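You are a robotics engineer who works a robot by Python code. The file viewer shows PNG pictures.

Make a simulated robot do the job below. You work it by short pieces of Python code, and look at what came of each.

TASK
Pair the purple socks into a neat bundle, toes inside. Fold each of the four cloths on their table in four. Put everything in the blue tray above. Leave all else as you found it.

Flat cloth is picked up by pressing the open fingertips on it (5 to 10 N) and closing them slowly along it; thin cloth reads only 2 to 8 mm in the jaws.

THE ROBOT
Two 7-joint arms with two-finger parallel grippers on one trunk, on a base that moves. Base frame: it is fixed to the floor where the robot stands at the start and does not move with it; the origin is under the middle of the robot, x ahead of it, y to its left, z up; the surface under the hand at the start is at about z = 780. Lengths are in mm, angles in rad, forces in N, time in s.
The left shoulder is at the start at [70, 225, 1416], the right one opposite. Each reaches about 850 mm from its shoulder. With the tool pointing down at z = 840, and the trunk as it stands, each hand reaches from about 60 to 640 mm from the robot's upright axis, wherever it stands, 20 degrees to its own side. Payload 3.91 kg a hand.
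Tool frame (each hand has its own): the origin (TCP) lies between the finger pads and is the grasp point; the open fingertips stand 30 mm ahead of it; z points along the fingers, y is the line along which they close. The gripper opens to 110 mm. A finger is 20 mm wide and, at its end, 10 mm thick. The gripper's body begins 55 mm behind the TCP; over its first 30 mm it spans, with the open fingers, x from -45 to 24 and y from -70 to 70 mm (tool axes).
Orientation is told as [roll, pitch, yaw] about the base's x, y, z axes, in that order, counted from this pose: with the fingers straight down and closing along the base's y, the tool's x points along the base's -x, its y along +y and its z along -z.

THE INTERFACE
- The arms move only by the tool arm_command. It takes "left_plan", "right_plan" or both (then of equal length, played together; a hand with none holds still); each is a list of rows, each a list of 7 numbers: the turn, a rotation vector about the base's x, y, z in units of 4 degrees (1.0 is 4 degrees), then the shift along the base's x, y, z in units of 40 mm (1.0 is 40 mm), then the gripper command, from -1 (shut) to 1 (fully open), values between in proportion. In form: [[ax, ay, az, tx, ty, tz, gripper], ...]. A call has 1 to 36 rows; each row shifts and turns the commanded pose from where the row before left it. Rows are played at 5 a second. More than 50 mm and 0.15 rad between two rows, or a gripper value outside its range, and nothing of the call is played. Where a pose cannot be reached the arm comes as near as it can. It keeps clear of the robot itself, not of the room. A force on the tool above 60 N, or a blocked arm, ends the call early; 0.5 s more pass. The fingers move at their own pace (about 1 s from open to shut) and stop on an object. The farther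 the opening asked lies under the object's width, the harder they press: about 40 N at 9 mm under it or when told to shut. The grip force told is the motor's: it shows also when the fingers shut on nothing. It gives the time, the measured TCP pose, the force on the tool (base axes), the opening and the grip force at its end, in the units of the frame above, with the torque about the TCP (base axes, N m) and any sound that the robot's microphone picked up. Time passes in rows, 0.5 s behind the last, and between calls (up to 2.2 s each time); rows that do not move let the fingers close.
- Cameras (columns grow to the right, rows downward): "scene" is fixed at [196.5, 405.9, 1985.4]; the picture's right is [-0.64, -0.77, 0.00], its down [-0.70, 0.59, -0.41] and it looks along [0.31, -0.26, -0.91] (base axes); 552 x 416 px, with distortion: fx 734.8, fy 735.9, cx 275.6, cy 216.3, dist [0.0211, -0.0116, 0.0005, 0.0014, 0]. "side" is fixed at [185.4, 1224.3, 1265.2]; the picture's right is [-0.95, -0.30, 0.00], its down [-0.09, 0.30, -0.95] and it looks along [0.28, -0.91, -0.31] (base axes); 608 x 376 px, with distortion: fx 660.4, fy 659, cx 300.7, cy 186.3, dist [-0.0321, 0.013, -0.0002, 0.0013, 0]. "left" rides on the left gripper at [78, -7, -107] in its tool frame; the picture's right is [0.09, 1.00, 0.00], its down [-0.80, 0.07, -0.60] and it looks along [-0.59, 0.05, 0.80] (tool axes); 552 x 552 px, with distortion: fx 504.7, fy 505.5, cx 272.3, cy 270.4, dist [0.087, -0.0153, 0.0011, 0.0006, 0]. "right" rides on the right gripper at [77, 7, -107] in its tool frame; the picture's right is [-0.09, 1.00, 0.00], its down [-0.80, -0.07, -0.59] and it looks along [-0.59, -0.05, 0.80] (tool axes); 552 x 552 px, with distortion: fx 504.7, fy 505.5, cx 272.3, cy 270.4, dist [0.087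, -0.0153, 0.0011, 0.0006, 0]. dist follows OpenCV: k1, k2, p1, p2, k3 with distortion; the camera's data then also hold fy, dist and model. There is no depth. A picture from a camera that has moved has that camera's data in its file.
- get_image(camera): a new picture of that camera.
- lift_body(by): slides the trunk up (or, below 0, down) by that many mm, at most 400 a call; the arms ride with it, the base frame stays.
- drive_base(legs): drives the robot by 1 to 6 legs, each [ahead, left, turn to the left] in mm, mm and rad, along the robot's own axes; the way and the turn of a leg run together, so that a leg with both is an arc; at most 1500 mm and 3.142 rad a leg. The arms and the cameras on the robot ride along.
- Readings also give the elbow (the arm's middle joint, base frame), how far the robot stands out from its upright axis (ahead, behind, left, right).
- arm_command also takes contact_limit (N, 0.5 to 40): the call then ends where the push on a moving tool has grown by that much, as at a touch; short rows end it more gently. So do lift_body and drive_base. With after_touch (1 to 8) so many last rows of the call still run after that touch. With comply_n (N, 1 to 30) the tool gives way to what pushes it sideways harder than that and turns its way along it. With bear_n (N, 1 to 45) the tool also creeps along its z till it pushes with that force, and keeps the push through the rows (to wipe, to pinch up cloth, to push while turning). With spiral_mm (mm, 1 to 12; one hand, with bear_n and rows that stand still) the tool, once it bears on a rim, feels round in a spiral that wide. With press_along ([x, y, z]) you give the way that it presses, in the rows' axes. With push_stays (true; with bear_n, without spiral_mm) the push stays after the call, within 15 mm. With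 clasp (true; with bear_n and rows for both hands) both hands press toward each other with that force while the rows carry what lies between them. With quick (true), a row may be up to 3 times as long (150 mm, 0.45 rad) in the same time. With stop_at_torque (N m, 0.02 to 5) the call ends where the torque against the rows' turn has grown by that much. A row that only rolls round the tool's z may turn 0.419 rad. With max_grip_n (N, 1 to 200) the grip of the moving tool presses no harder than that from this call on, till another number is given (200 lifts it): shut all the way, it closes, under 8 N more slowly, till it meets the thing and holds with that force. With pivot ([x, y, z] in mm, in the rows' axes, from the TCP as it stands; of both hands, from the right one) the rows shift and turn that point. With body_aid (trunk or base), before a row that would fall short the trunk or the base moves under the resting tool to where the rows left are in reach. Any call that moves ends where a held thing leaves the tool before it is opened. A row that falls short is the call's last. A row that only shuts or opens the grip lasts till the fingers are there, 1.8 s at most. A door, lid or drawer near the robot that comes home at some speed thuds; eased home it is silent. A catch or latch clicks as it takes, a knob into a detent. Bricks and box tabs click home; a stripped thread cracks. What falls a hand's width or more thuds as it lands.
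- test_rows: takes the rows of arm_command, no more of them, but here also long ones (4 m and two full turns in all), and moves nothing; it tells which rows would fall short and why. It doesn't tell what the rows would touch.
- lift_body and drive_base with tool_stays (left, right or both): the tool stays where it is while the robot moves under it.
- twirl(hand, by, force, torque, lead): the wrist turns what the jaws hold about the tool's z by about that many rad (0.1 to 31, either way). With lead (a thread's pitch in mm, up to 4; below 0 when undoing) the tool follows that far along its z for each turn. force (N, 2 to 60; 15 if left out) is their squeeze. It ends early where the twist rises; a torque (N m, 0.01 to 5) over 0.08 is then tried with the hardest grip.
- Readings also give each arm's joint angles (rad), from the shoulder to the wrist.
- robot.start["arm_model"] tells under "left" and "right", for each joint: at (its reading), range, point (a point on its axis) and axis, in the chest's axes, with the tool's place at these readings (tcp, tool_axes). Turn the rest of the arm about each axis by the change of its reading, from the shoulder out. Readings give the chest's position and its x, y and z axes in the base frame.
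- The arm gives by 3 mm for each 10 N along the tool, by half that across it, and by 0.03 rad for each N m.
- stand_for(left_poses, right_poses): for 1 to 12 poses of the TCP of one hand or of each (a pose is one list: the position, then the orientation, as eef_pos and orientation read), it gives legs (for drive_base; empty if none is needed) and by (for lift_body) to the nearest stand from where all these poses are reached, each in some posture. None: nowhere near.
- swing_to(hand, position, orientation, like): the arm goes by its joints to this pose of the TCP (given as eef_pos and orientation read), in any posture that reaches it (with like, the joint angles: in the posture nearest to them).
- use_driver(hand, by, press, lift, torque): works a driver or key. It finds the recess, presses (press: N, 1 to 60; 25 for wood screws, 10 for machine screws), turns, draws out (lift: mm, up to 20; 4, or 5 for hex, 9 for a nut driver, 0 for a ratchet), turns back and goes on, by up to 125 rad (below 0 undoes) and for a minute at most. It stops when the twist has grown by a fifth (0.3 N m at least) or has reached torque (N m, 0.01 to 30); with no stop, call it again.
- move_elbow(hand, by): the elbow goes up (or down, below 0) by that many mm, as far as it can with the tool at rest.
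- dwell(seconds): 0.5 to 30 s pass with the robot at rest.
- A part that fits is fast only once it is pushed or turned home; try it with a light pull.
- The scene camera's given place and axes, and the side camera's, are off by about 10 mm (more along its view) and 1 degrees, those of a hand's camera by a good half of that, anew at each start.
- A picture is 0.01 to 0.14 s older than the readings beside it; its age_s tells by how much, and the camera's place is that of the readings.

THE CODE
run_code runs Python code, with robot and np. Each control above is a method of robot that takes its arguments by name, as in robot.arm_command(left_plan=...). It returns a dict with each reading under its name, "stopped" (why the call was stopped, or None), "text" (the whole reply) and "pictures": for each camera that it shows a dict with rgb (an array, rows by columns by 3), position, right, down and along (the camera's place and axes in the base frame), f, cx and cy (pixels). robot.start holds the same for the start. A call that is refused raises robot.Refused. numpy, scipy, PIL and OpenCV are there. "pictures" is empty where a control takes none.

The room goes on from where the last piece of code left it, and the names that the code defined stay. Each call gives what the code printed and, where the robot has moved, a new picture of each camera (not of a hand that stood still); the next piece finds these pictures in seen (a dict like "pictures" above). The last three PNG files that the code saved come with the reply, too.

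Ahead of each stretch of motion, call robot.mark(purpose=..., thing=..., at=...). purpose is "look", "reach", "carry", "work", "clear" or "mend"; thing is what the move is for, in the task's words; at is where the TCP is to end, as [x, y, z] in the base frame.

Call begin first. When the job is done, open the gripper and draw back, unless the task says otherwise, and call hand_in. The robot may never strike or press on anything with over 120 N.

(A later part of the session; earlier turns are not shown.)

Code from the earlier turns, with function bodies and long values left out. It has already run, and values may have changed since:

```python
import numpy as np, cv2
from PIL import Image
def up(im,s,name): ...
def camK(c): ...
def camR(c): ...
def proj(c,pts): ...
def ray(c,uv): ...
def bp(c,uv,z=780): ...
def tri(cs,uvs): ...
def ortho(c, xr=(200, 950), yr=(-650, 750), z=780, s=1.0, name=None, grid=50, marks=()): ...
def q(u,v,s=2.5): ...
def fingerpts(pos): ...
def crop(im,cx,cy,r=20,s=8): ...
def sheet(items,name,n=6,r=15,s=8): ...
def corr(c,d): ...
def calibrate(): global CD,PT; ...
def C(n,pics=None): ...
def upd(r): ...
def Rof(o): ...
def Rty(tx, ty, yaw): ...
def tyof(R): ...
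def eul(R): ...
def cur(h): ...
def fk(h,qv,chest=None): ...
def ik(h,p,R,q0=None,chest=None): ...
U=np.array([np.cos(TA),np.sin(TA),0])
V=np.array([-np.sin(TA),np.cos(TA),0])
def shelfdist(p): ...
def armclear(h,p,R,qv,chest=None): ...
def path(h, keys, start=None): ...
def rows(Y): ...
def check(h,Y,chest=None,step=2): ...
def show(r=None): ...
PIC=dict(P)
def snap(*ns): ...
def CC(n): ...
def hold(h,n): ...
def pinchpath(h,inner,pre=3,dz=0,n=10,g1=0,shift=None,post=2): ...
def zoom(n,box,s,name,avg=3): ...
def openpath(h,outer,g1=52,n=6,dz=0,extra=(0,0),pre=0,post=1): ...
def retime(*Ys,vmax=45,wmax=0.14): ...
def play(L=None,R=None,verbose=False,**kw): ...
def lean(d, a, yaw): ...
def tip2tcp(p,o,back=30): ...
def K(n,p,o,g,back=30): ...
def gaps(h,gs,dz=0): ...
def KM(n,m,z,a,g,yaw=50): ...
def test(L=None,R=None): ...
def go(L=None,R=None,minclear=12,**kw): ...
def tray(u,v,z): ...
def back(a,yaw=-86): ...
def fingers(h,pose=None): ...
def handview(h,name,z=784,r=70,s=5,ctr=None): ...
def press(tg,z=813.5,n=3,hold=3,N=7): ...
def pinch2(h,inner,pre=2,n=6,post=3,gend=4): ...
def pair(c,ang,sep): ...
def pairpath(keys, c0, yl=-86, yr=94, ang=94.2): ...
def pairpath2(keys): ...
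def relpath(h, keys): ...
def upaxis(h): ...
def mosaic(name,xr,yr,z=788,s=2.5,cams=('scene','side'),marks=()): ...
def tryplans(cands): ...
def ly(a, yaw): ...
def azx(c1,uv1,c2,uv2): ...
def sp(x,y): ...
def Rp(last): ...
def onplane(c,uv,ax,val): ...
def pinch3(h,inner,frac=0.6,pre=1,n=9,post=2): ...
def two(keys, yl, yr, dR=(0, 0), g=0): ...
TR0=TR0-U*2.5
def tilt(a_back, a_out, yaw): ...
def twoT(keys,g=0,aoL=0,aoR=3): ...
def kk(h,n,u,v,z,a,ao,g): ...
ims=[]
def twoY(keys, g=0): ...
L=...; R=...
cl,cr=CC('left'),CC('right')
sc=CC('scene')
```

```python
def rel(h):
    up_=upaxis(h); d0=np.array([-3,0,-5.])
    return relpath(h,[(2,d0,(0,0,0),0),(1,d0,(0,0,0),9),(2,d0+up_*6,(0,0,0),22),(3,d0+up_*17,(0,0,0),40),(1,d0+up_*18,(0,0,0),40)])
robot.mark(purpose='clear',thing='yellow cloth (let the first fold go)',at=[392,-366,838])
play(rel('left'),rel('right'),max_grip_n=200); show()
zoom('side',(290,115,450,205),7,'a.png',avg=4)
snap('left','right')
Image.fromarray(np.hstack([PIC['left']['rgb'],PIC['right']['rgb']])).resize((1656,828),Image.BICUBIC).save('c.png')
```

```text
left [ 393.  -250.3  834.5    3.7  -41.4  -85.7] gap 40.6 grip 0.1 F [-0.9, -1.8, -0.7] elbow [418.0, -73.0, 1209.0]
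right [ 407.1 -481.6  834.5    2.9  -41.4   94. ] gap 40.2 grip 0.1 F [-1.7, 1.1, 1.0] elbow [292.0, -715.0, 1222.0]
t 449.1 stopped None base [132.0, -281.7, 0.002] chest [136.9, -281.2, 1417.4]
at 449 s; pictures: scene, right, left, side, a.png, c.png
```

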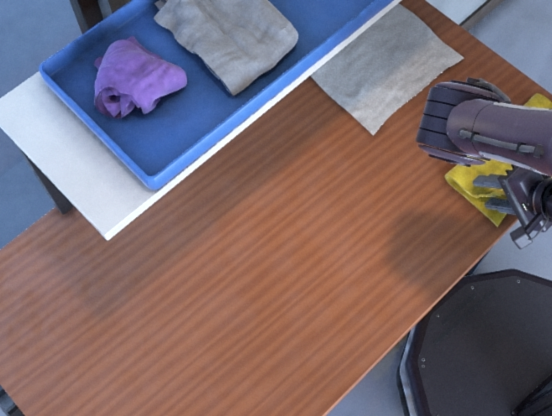

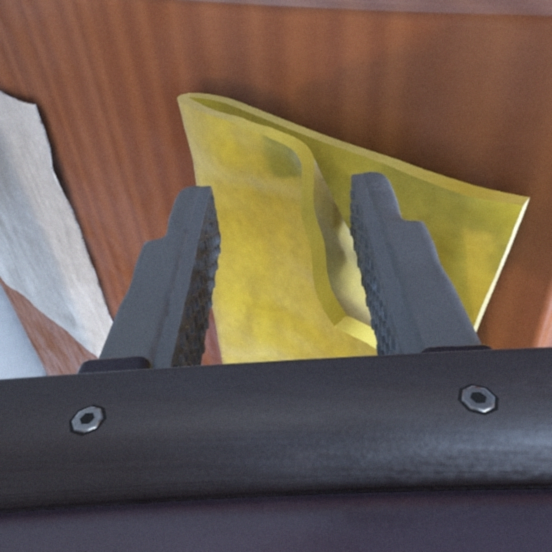

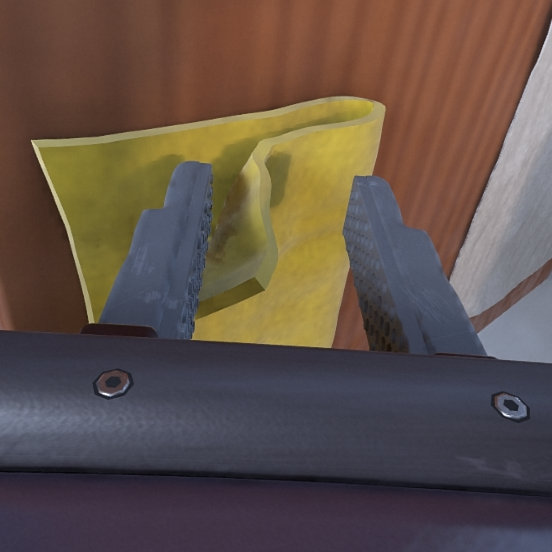

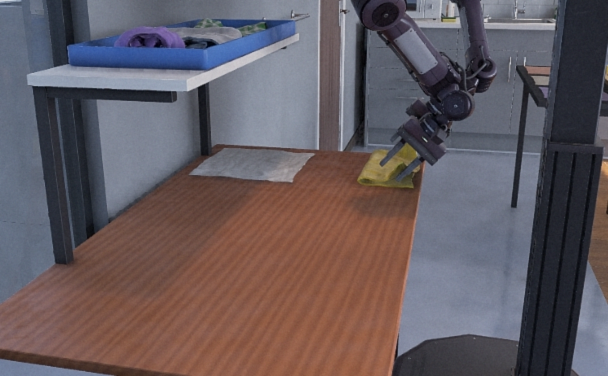

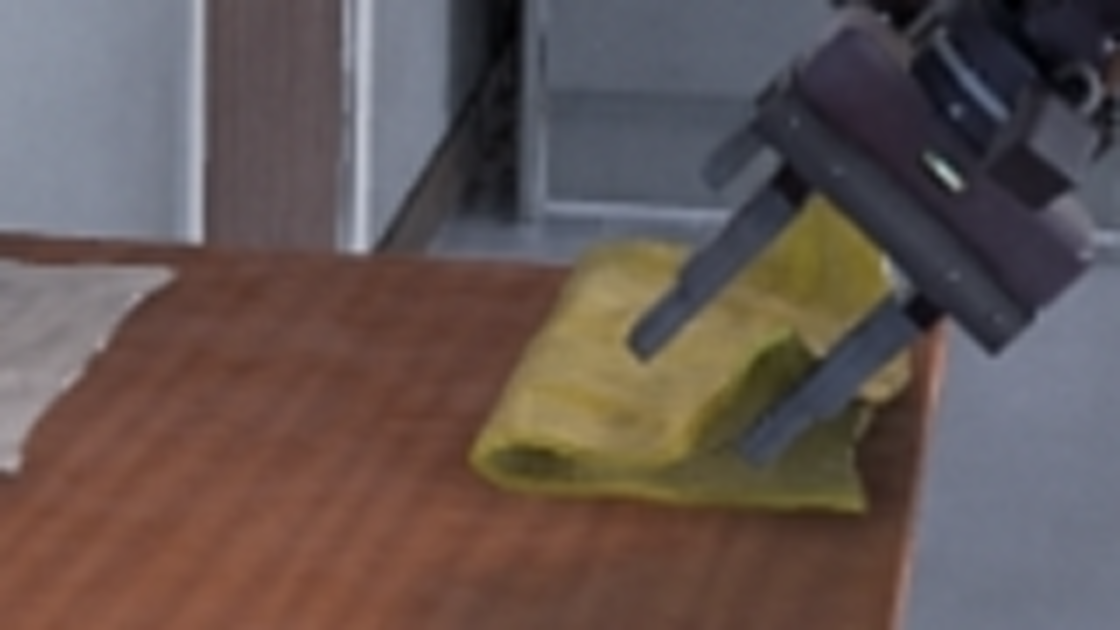

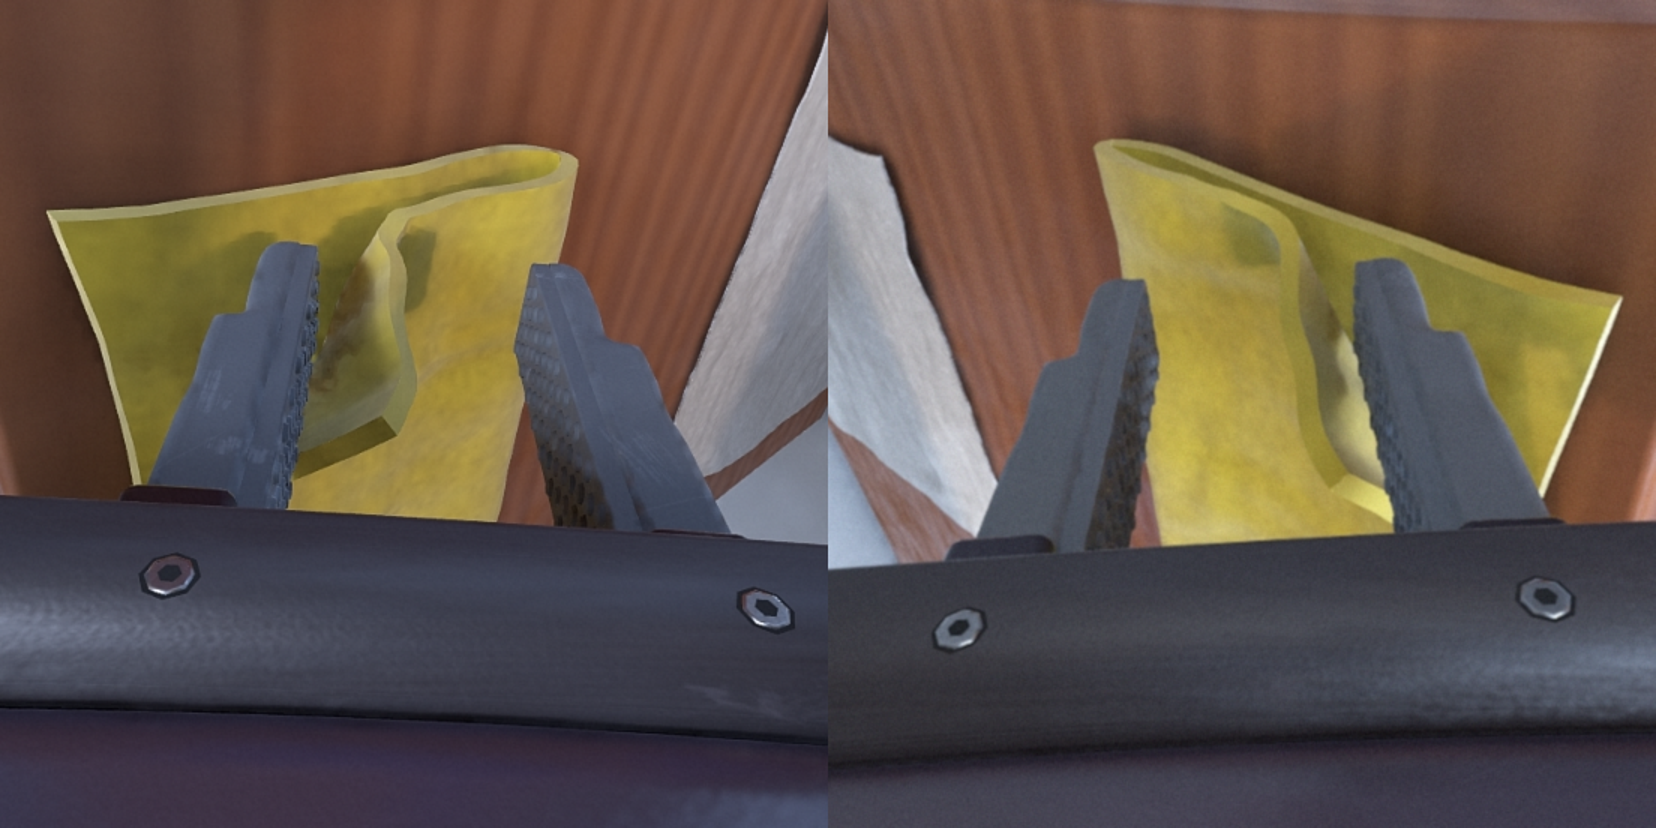

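```python
def wd(h): 
    s=cur(h); return [(5,s[0]-52,s[1]-4,s[2]+2,*s[3:6],40)]
Lw=wd('left'); Rw=wd('right')
L=path('left',Lw+[K(4,[385,-290,865],ly(20,-60),48),K(6,[428,-364,815],(0,0,3),56),K(2,[428,-364,786],(0,0,3),56)])
R=path('right',Rw+[K(4,[395,-530,870],back(25,94),44),K(6,[470,-560,880],back(5,94),46),K(2,[470,-560,880],back(5,94),46)])
print('left to middle:',test(L,R))
L2=path('left',Lw+[K(4,[390,-220,870],back(25,-86),44),K(6,[470,-140,880],back(5,-86),46),K(2,[470,-140,880],back(5,-86),46)])
R2=path('right',Rw+[K(4,[390,-440,865],ly(20,65),48),K(6,[428,-364,815],(0,0,3),56),K(2,[428,-364,786],(0,0,3),56)])
print('right to middle:',test(L2,R2))
```

```text
left to middle: every row is in reach
right to middle: every row is in reach
at 449 s; pictures: scene, side
```

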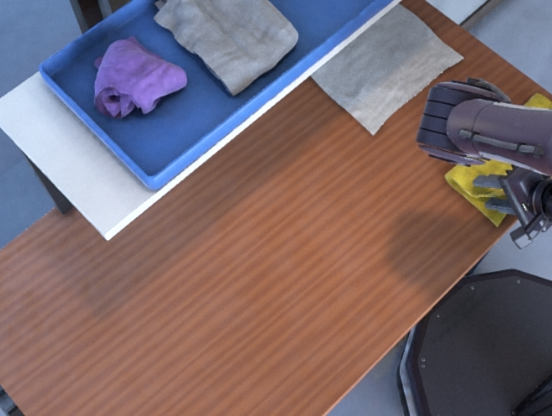

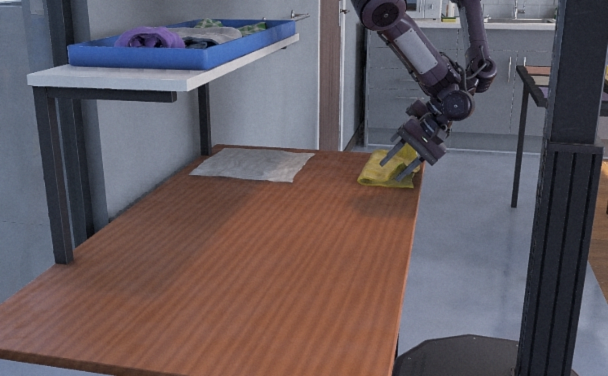

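```python
L=path('left',Lw+[K(4,[385,-290,865],ly(20,-60),48),K(6,[428,-364,822],(0,0,3),56)])
R=path('right',Rw+[K(4,[395,-530,870],back(25,94),44),K(6,[470,-560,880],back(5,94),46)])
robot.mark(purpose='reach',thing='yellow cloth (middle of the strip)',at=[428,-364,852])
go(L,R); show()
zoom('side',(290,115,450,205),7,'a.png',avg=4); zoom('scene',(420,70,552,240),6,'b.png',avg=4)
snap('left','right')
Image.fromarray(np.hstack([PIC['left']['rgb'],PIC['right']['rgb']])).resize((1656,828),Image.BICUBIC).save('c.png')
```

```text
left [ 428.  -364.4  852.5    0.2   -0.3    3.1] gap 55.4 grip 0.0 F [0.7, 0.2, -1.2] elbow [264.0, -67.0, 1123.0]
right [ 466.7 -560.9  909.8    0.5   -5.3   93.9] gap 46.0 grip 0.0 F [-1.3, 0.1, 1.3] elbow [308.0, -772.0, 1328.0]
t 453.3 stopped None base [132.0, -281.7, 0.002] chest [137.2, -282.1, 1417.4]
at 453 s; pictures: scene, right, left, side, a.png, b.png, c.png
```

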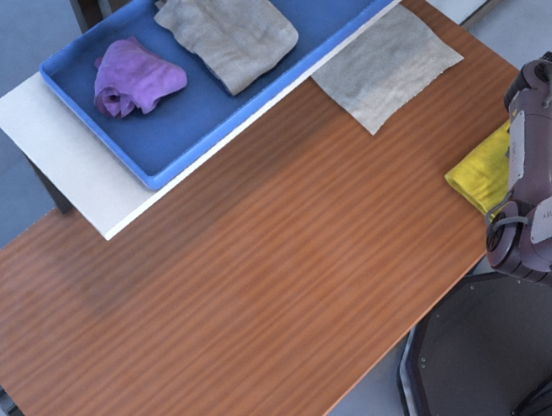

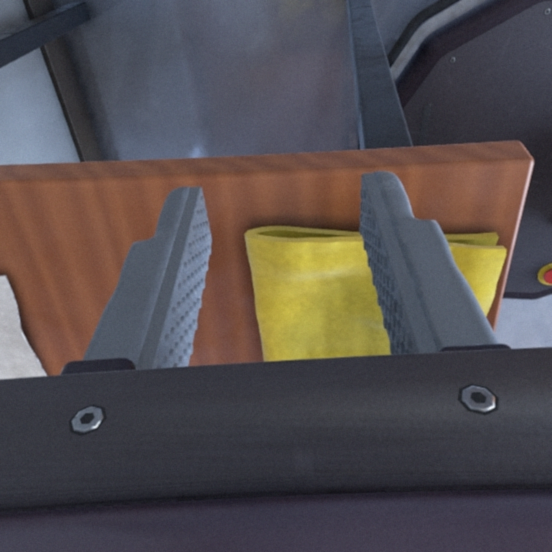

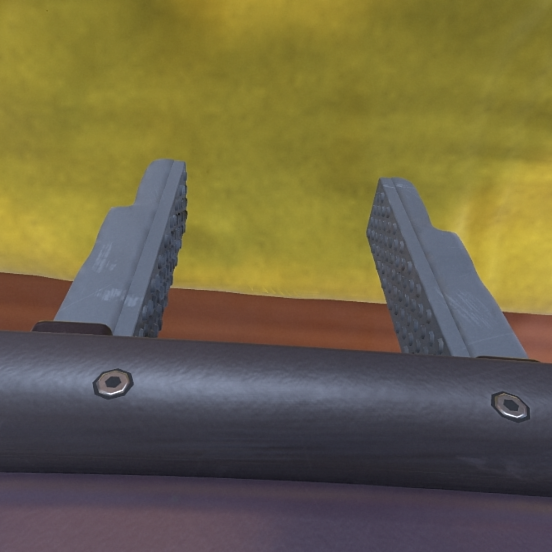

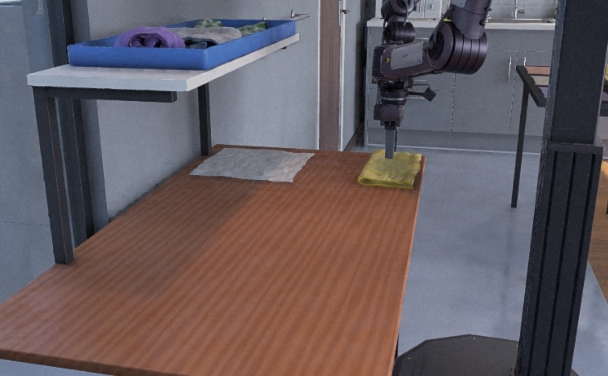

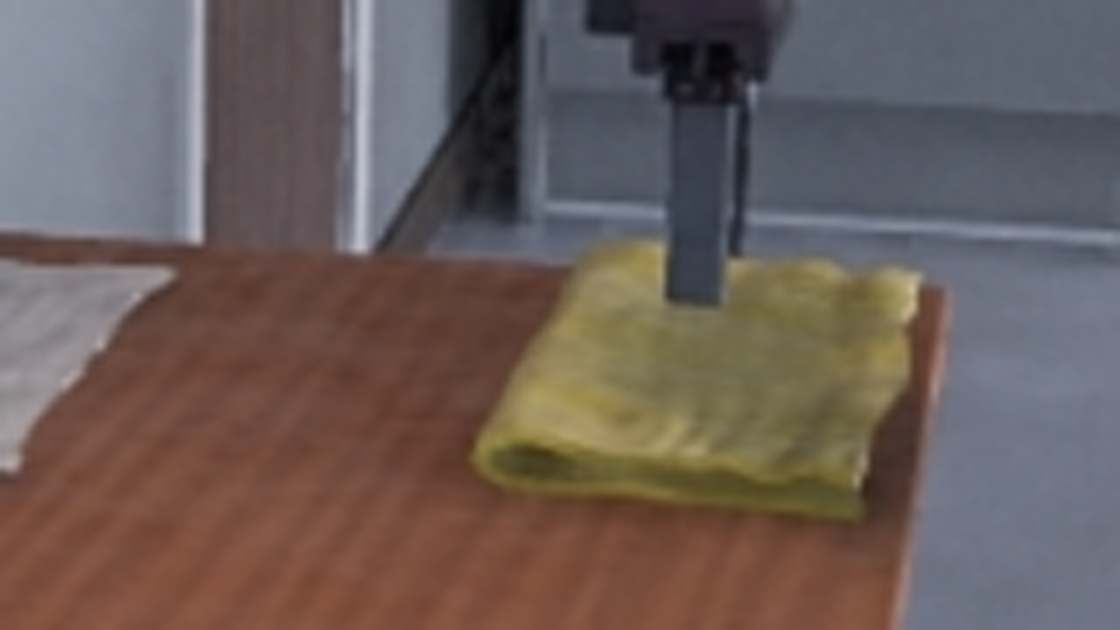

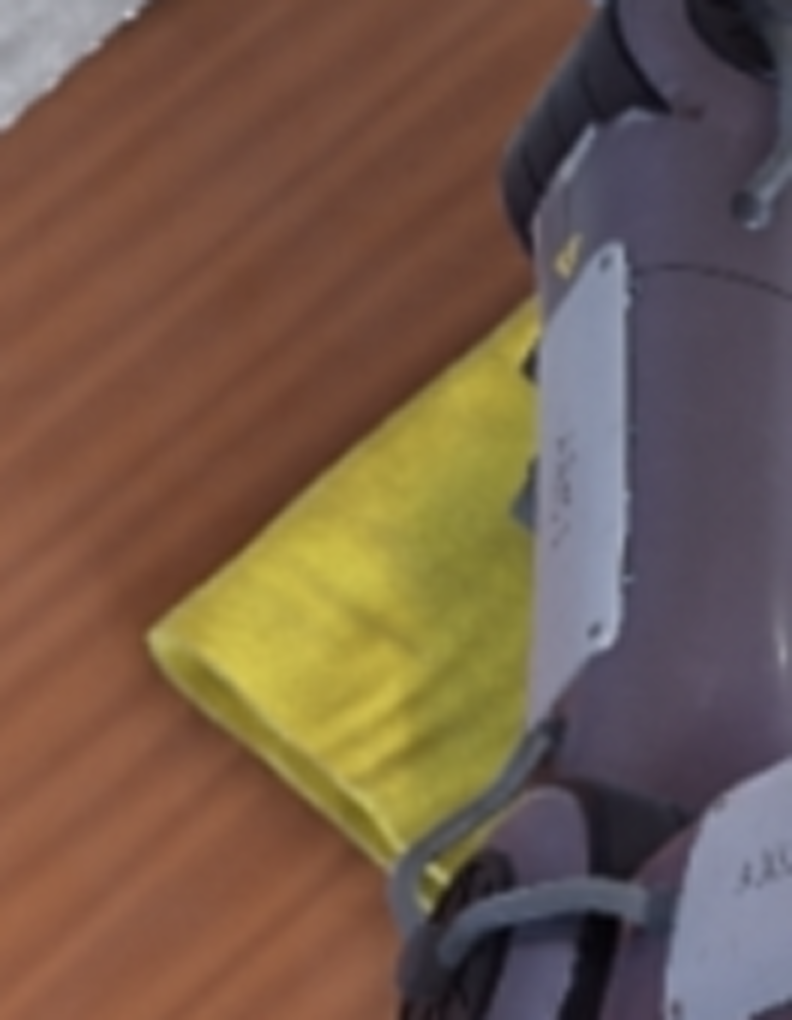

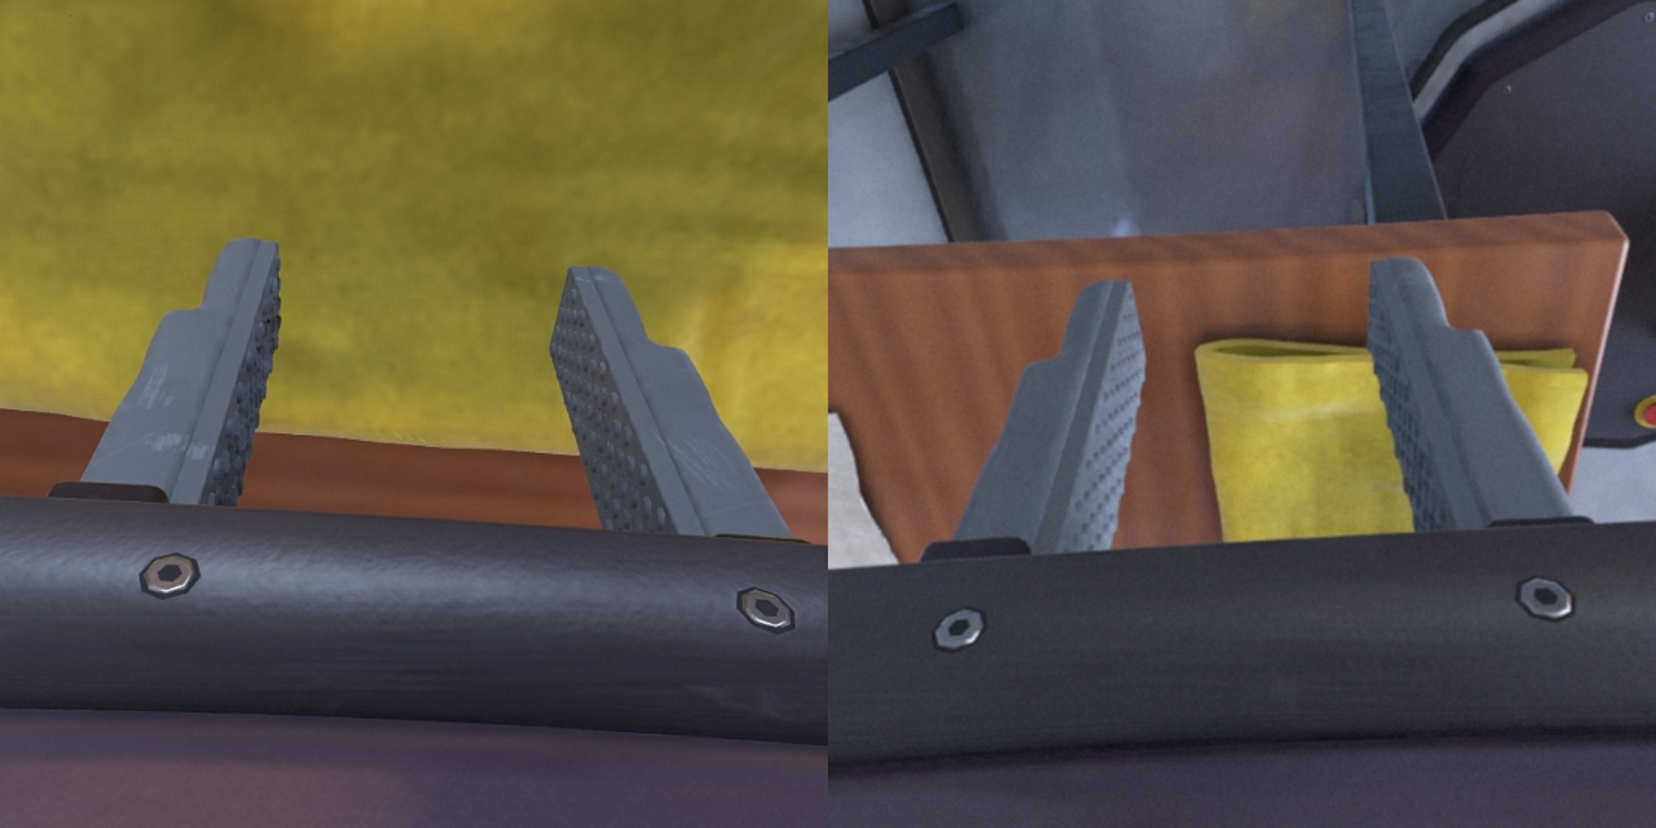

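```python
cr=CC('right'); sc=CC('scene')
e=[bp(cr,[((1197-828)/1.5,346/1.5)],789)[0],bp(cr,[((1575-828)/1.5,350/1.5)],781)[0],bp(sc,[(420+148/6,70+638/6)],789)[0],np.array([355,-236,781])]
print(np.round(e)); c=np.mean(e,0); print(c)
p=[round(c[0],1),round(c[1],1)]
assert abs(p[0]-427)<6 and abs(p[1]+362)<6
go(path('left',[(3,*p,826,0,0,3,56),(2,*p,819,0,0,3,56)]),None)
press({'left':p},z=815.5,n=2,hold=3,N=9)
s=cur('left'); Y=[s.copy()]
for i,g in enumerate([56]+list(np.linspace(56,12,10)[1:])+[0,0,0]):
    y=s.copy(); y[6]=g; y[0]+=0.4*(i+1)-2.5*0; Y.append(y)
play(np.array(Y),None,bear_n=9); show()
zoom('side',(290,115,450,205),7,'a.png',avg=4); zoom('left',(0,0,552,400),2,'c.png')
```

```text
[[ 496. -493.  789.]
 [ 366. -491.  781.]
 [ 483. -232.  789.]
 [ 355. -236.  781.]]
[ 425.01 -363.    785.  ]
pressed left [ 425.2 -362.9  816.3] [-0.4, 2.9, 9.5]
left [ 429.6 -364.5  816.3    0.1    0.2    2.9] gap 9.4 grip 35.4 F [-1.4, -0.1, 9.7] elbow [282.0, -71.0, 1128.0]
right [ 467.  -561.   910.     0.4   -5.3   94. ] gap 46.0 grip 0.2 F [-1.2, 0.1, 0.9] elbow [308.0, -772.0, 1328.0]
t 465.8 stopped None base [132.0, -281.7, 0.002] chest [136.5, -281.8, 1417.7]
at 466 s; pictures: scene, left, side, a.png, c.png
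```

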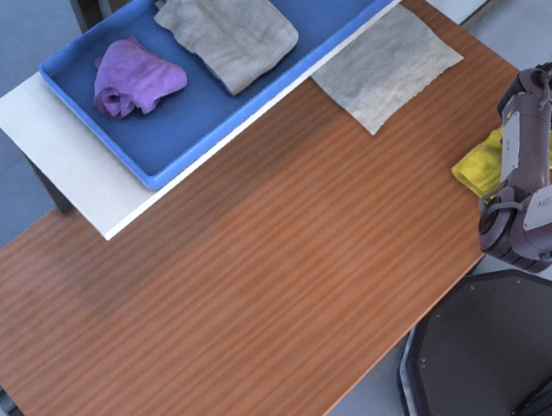

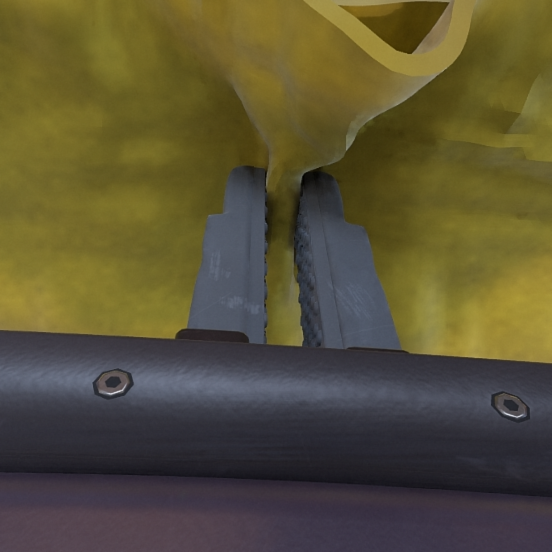

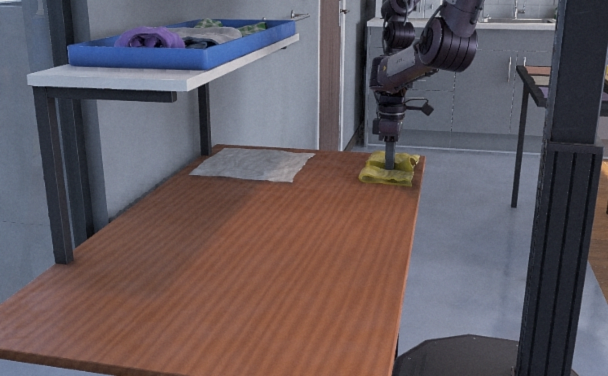

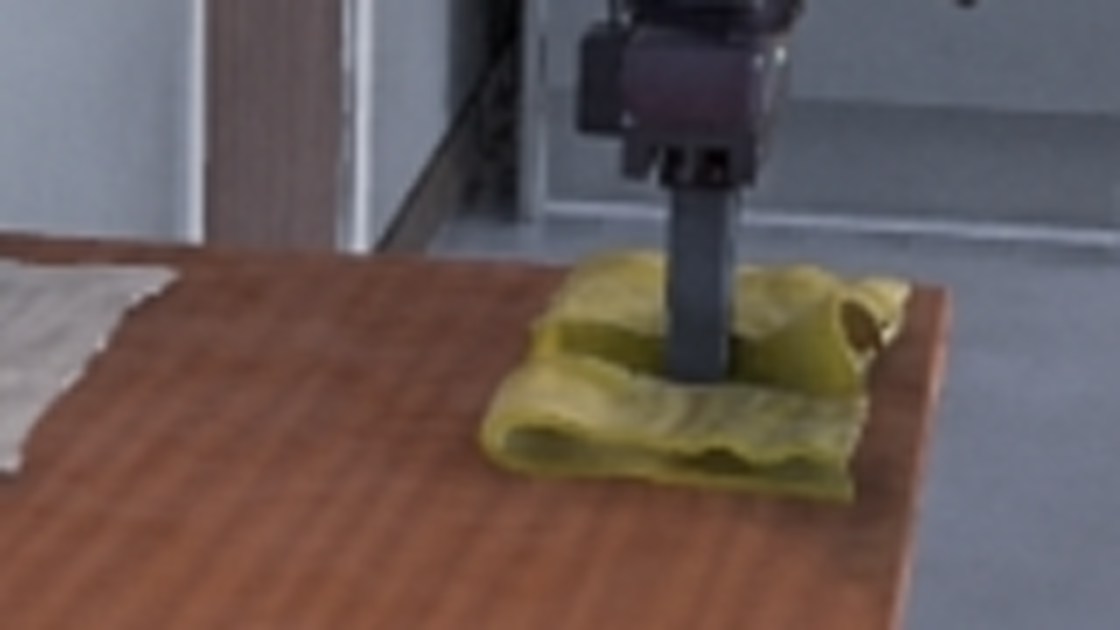

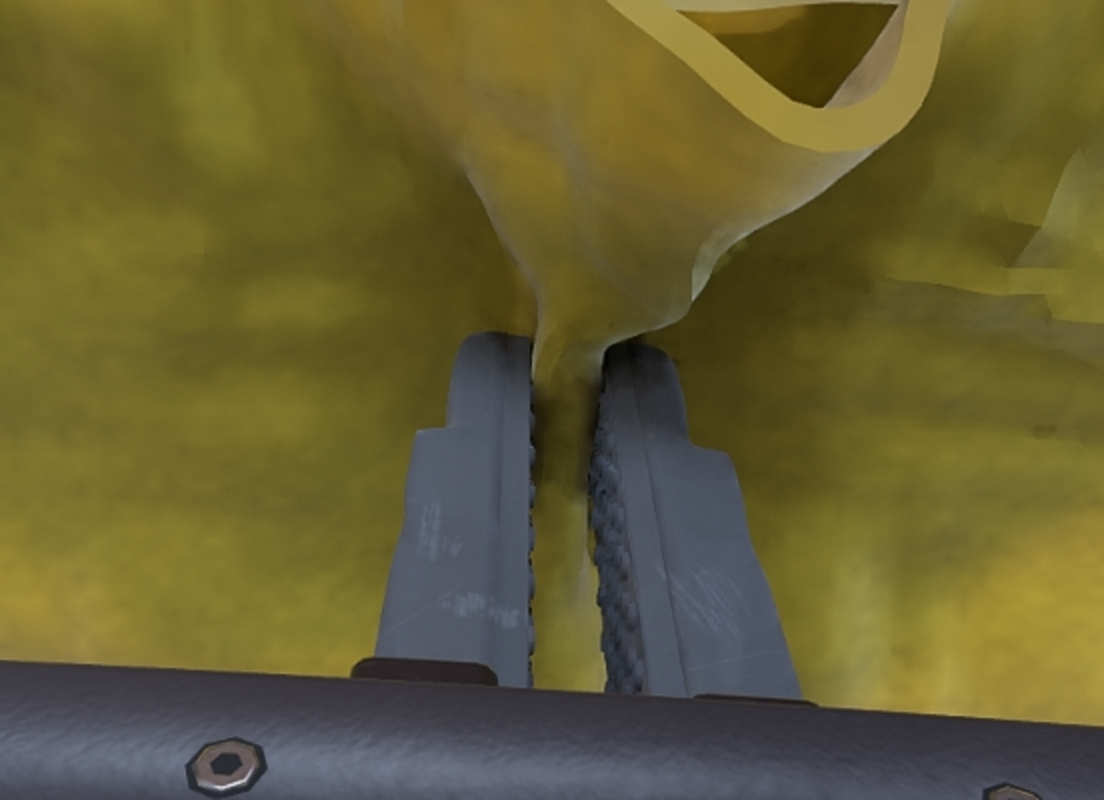

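```python
robot.mark(purpose='carry',thing='yellow cloth (second fold, to the tray)',at=[575,-131,1243])
s=cur('left')
L=path('left',[K(3,[s[0],s[1],820],(0,0,3),0),K(4,[435,-358,905],(0,0,0),0),K(8,[510,-230,1060],ly(12,-55),0),K(7,tray(-75,378,1215),back(22),0)])
print(test(L,None)); check('left',L)
go(L,None); show()
zoom('side',(240,0,400,100),7,'a.png',avg=1); zoom('scene',(320,0,500,130),6,'b.png',avg=1); zoom('left',(0,0,552,400),2,'c.png',avg=1)
```

```text
every row is in reach
left ik err max 31.1 shelf clearance [217, 212, 205, 200, 197, 167, 136, 114, 101, 107, 129, 162, 162] q [ 0.14  0.09 -0.28  2.36 -0.   -1.98 -1.22]
left [ 576.1 -132.4 1240.3    1.8  -21.5  -86.1] gap 7.4 grip 28.0 F [-0.2, -1.7, 1.1] elbow [396.0, 126.0, 1562.0]
right [ 467.4 -560.9  909.8    0.4   -5.2   93.9] gap 46.0 grip 0.1 F [-1.7, 0.5, 2.2] elbow [307.0, -772.0, 1329.0]
t 471.7 stopped None base [132.0, -281.7, 0.002] chest [138.5, -280.6, 1417.9]
at 473 s; pictures: scene, left, side, a.png, b.png, c.png
```

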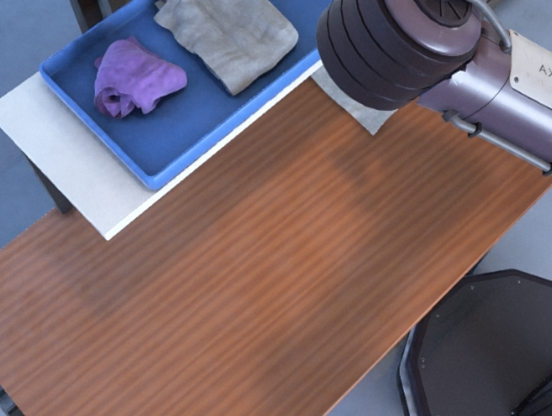

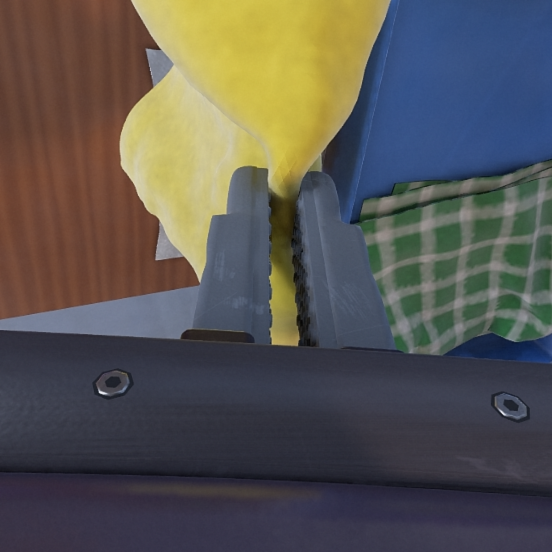

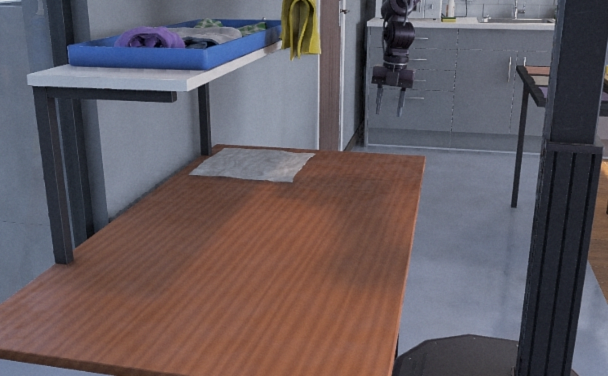

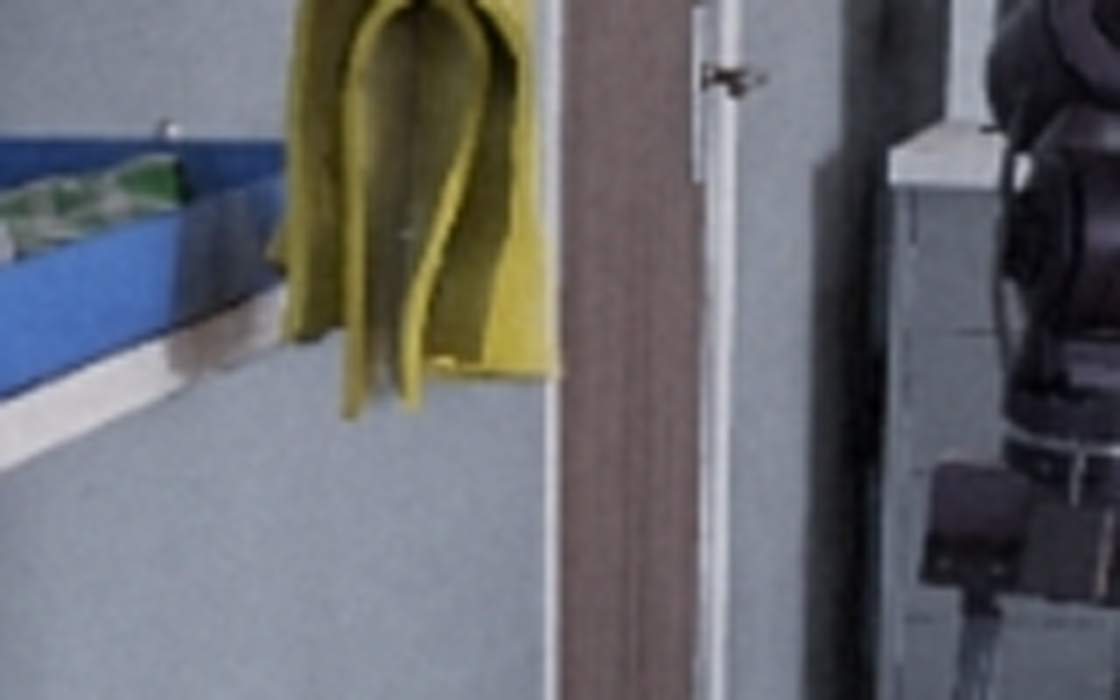

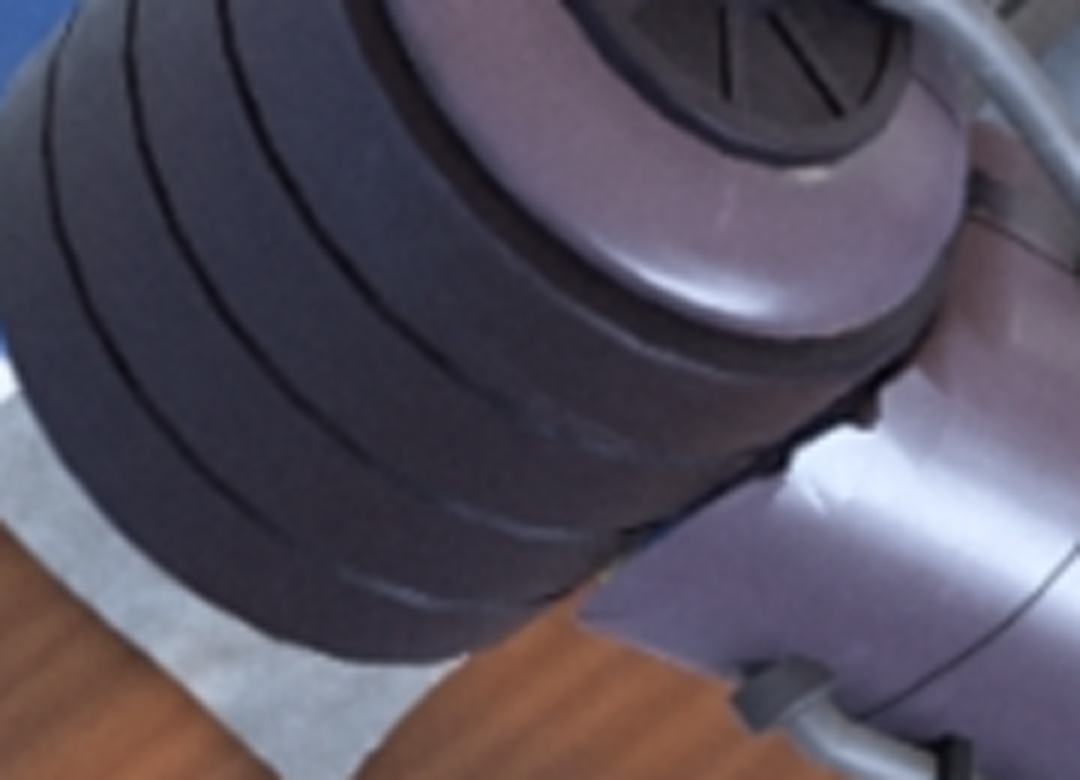

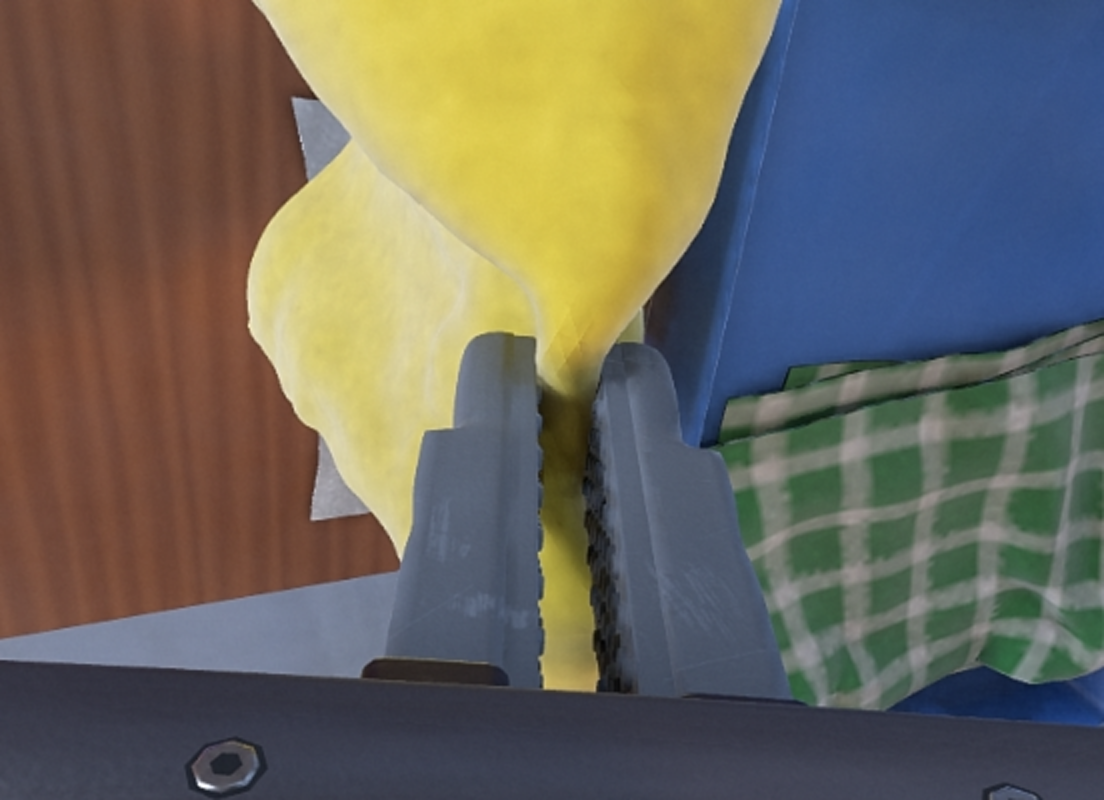

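```python
cl=CC('left')
for p in bp(cl,[(395,184),(363,201),(550,160)],1119): q=p-TR0; print('green edge u,v',round(q@U),round(-q@V))
v=387
L=path('left',[K(3,tray(-35,v,1192),back(18),0),K(4,tray(40,v,1178),back(10),0),K(4,tray(108,v,1168),back(0),0),K(4,tray(138,v,1143),back(-8),0)])
print(test(L,None)); check('left',L)
robot.mark(purpose='carry',thing='yellow cloth (lay in the tray)',at=[804,-126,1173])
go(L,None,minclear=5); show()
zoom('side',(170,0,330,70),7,'a.png',avg=3); zoom('left',(0,0,552,400),2,'c.png',avg=1); zoom('scene',(230,0,400,100),6,'b.png',avg=2)
```

```text
green edge u,v 42 433
green edge u,v 23 441
green edge u,v 155 429
left hand would fall short: row 14, 15 (row 14: joint 3 at its end (1 is at the shoulder); short by 12.0 mm and 0.035 rad; another posture of the arm reaches the last pose; with body_aid the robot looks for a place from which the rows are in reach)
left ik err max 20.0 shelf clearance [159, 135, 119, 100, 91, 94, 100, 92, 83] q [ 1.74 -0.07 -2.54  0.46 -1.25  1.    0.66]
Traceback (most recent call last):
  File "code155", line 8, in <module>
    go(L,None,minclear=5); show()
    ~~^^^^^^^^^^^^^^^^^^^
  File "code24", line 11, in go
    if 'every row is in reach' not in t or 'short' in t: raise RuntimeError(t)
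                                                         ^^^^^^^^^^^^^^^^^^^^^
RuntimeError: left hand would fall short: row 14, 15 (row 14: joint 3 at its end (1 is at the shoulder); short by 12.0 mm and 0.035 rad; another posture of the arm reaches the last pose; with body_aid the robot looks for a place from which the rows are in reach)
at 476 s; pictures: scene, side
```

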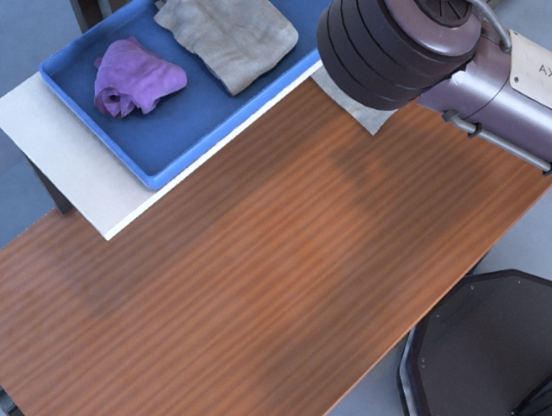

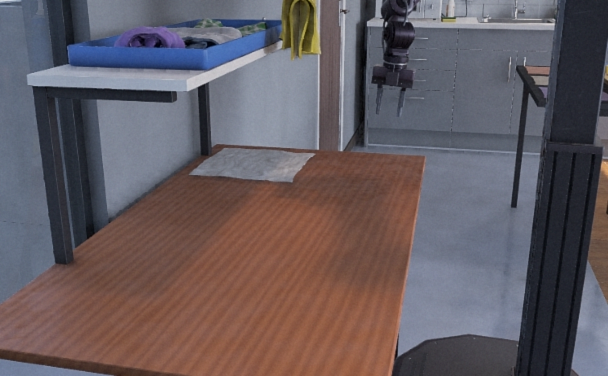

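```python
L=path('left',[K(3,tray(-35,v,1192),back(18),0),K(4,tray(40,v,1178),back(12),0),K(4,tray(108,v,1168),back(6),0),K(4,tray(138,v,1143),back(4),0)])
print(test(L,None))
go(L,None,minclear=5); show()
zoom('side',(170,0,330,70),7,'a.png',avg=3); zoom('left',(0,0,552,400),2,'c.png',avg=1); zoom('scene',(230,0,400,100),6,'b.png',avg=2)
```

```text
every row is in reach
left [ 798.6 -127.1 1173.6    0.2   -4.2  -86. ] gap 7.4 grip 27.9 F [1.1, 0.0, -0.8] elbow [496.0, -34.0, 1485.0]
right [ 466.9 -560.7  910.1    0.4   -5.3   94. ] gap 46.0 grip 0.1 F [-0.6, 1.3, 1.1] elbow [306.0, -773.0, 1329.0]
t 479.4 stopped None base [132.0, -281.7, 0.002] chest [139.4, -280.8, 1418.0]
at 479 s; pictures: scene, left, side, a.png, c.png, b.png
```

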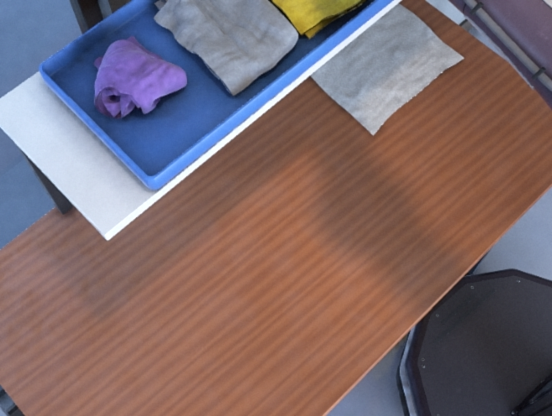

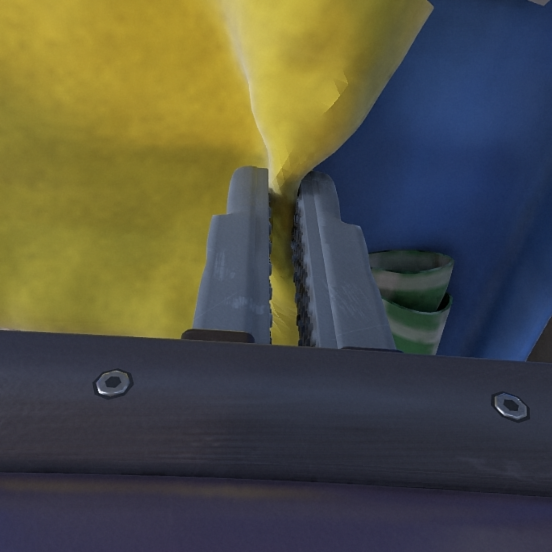

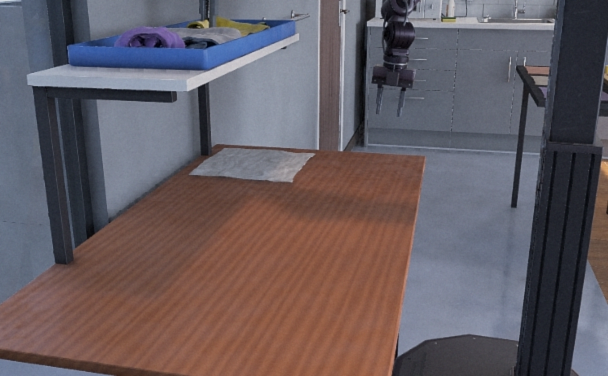

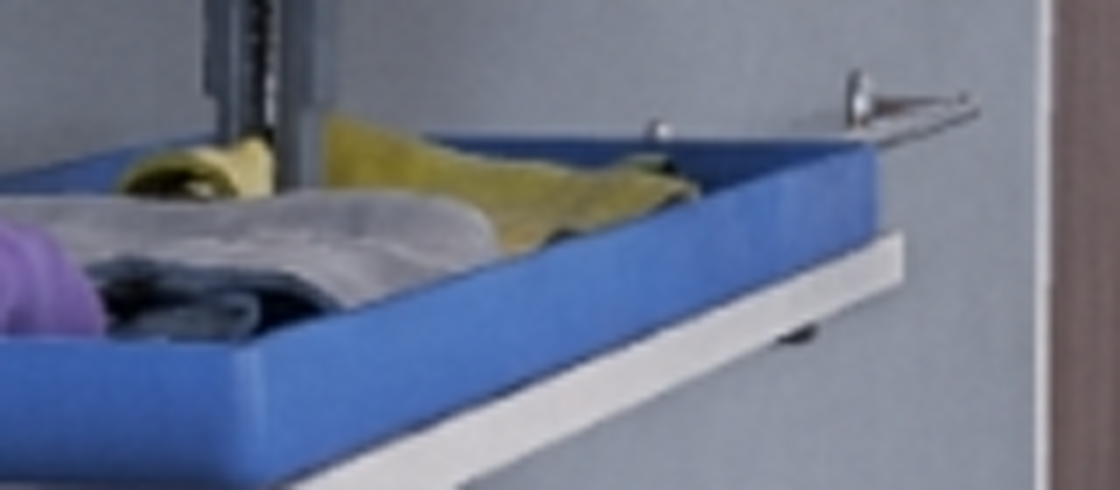

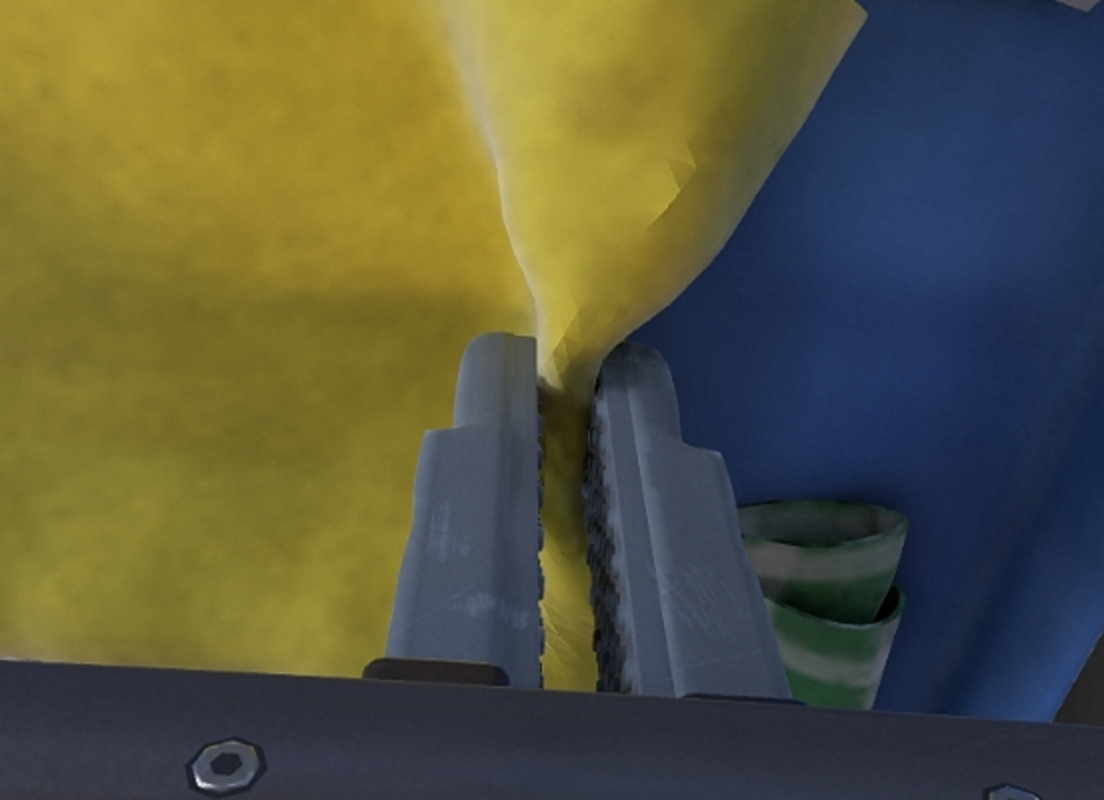

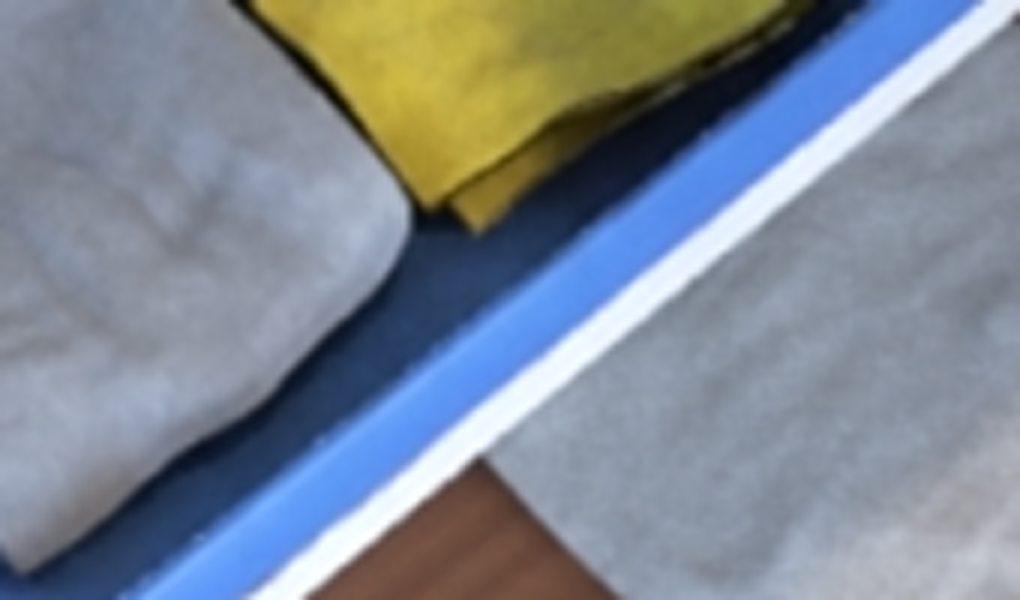

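```python
print(TR0,U,V)
show()
snap('scene','side','left','right')
Image.fromarray(PIC['left']['rgb']).resize((1104,1104),Image.BICUBIC).save('a.png')
Image.fromarray(PIC['scene']['rgb']).resize((1104,832),Image.BICUBIC).save('b.png')
Image.fromarray(PIC['side']['rgb']).resize((1216,752),Image.BICUBIC).save('c.png')
```

```text
[633.51 249.82   0.  ] [1.   0.07 0.  ] [-0.07  1.    0.  ]
left [ 798.6 -127.1 1173.6    0.2   -4.2  -86. ] gap 7.4 grip 27.9 F [1.1, 0.0, -0.8] elbow [496.0, -34.0, 1485.0]
right [ 466.9 -560.7  910.1    0.4   -5.3   94. ] gap 46.0 grip 0.1 F [-0.6, 1.3, 1.1] elbow [306.0, -773.0, 1329.0]
t 479.4 stopped None base [132.0, -281.7, 0.002] chest [139.4, -280.8, 1418.0]
at 479 s; pictures: a.png, b.png, c.png
```

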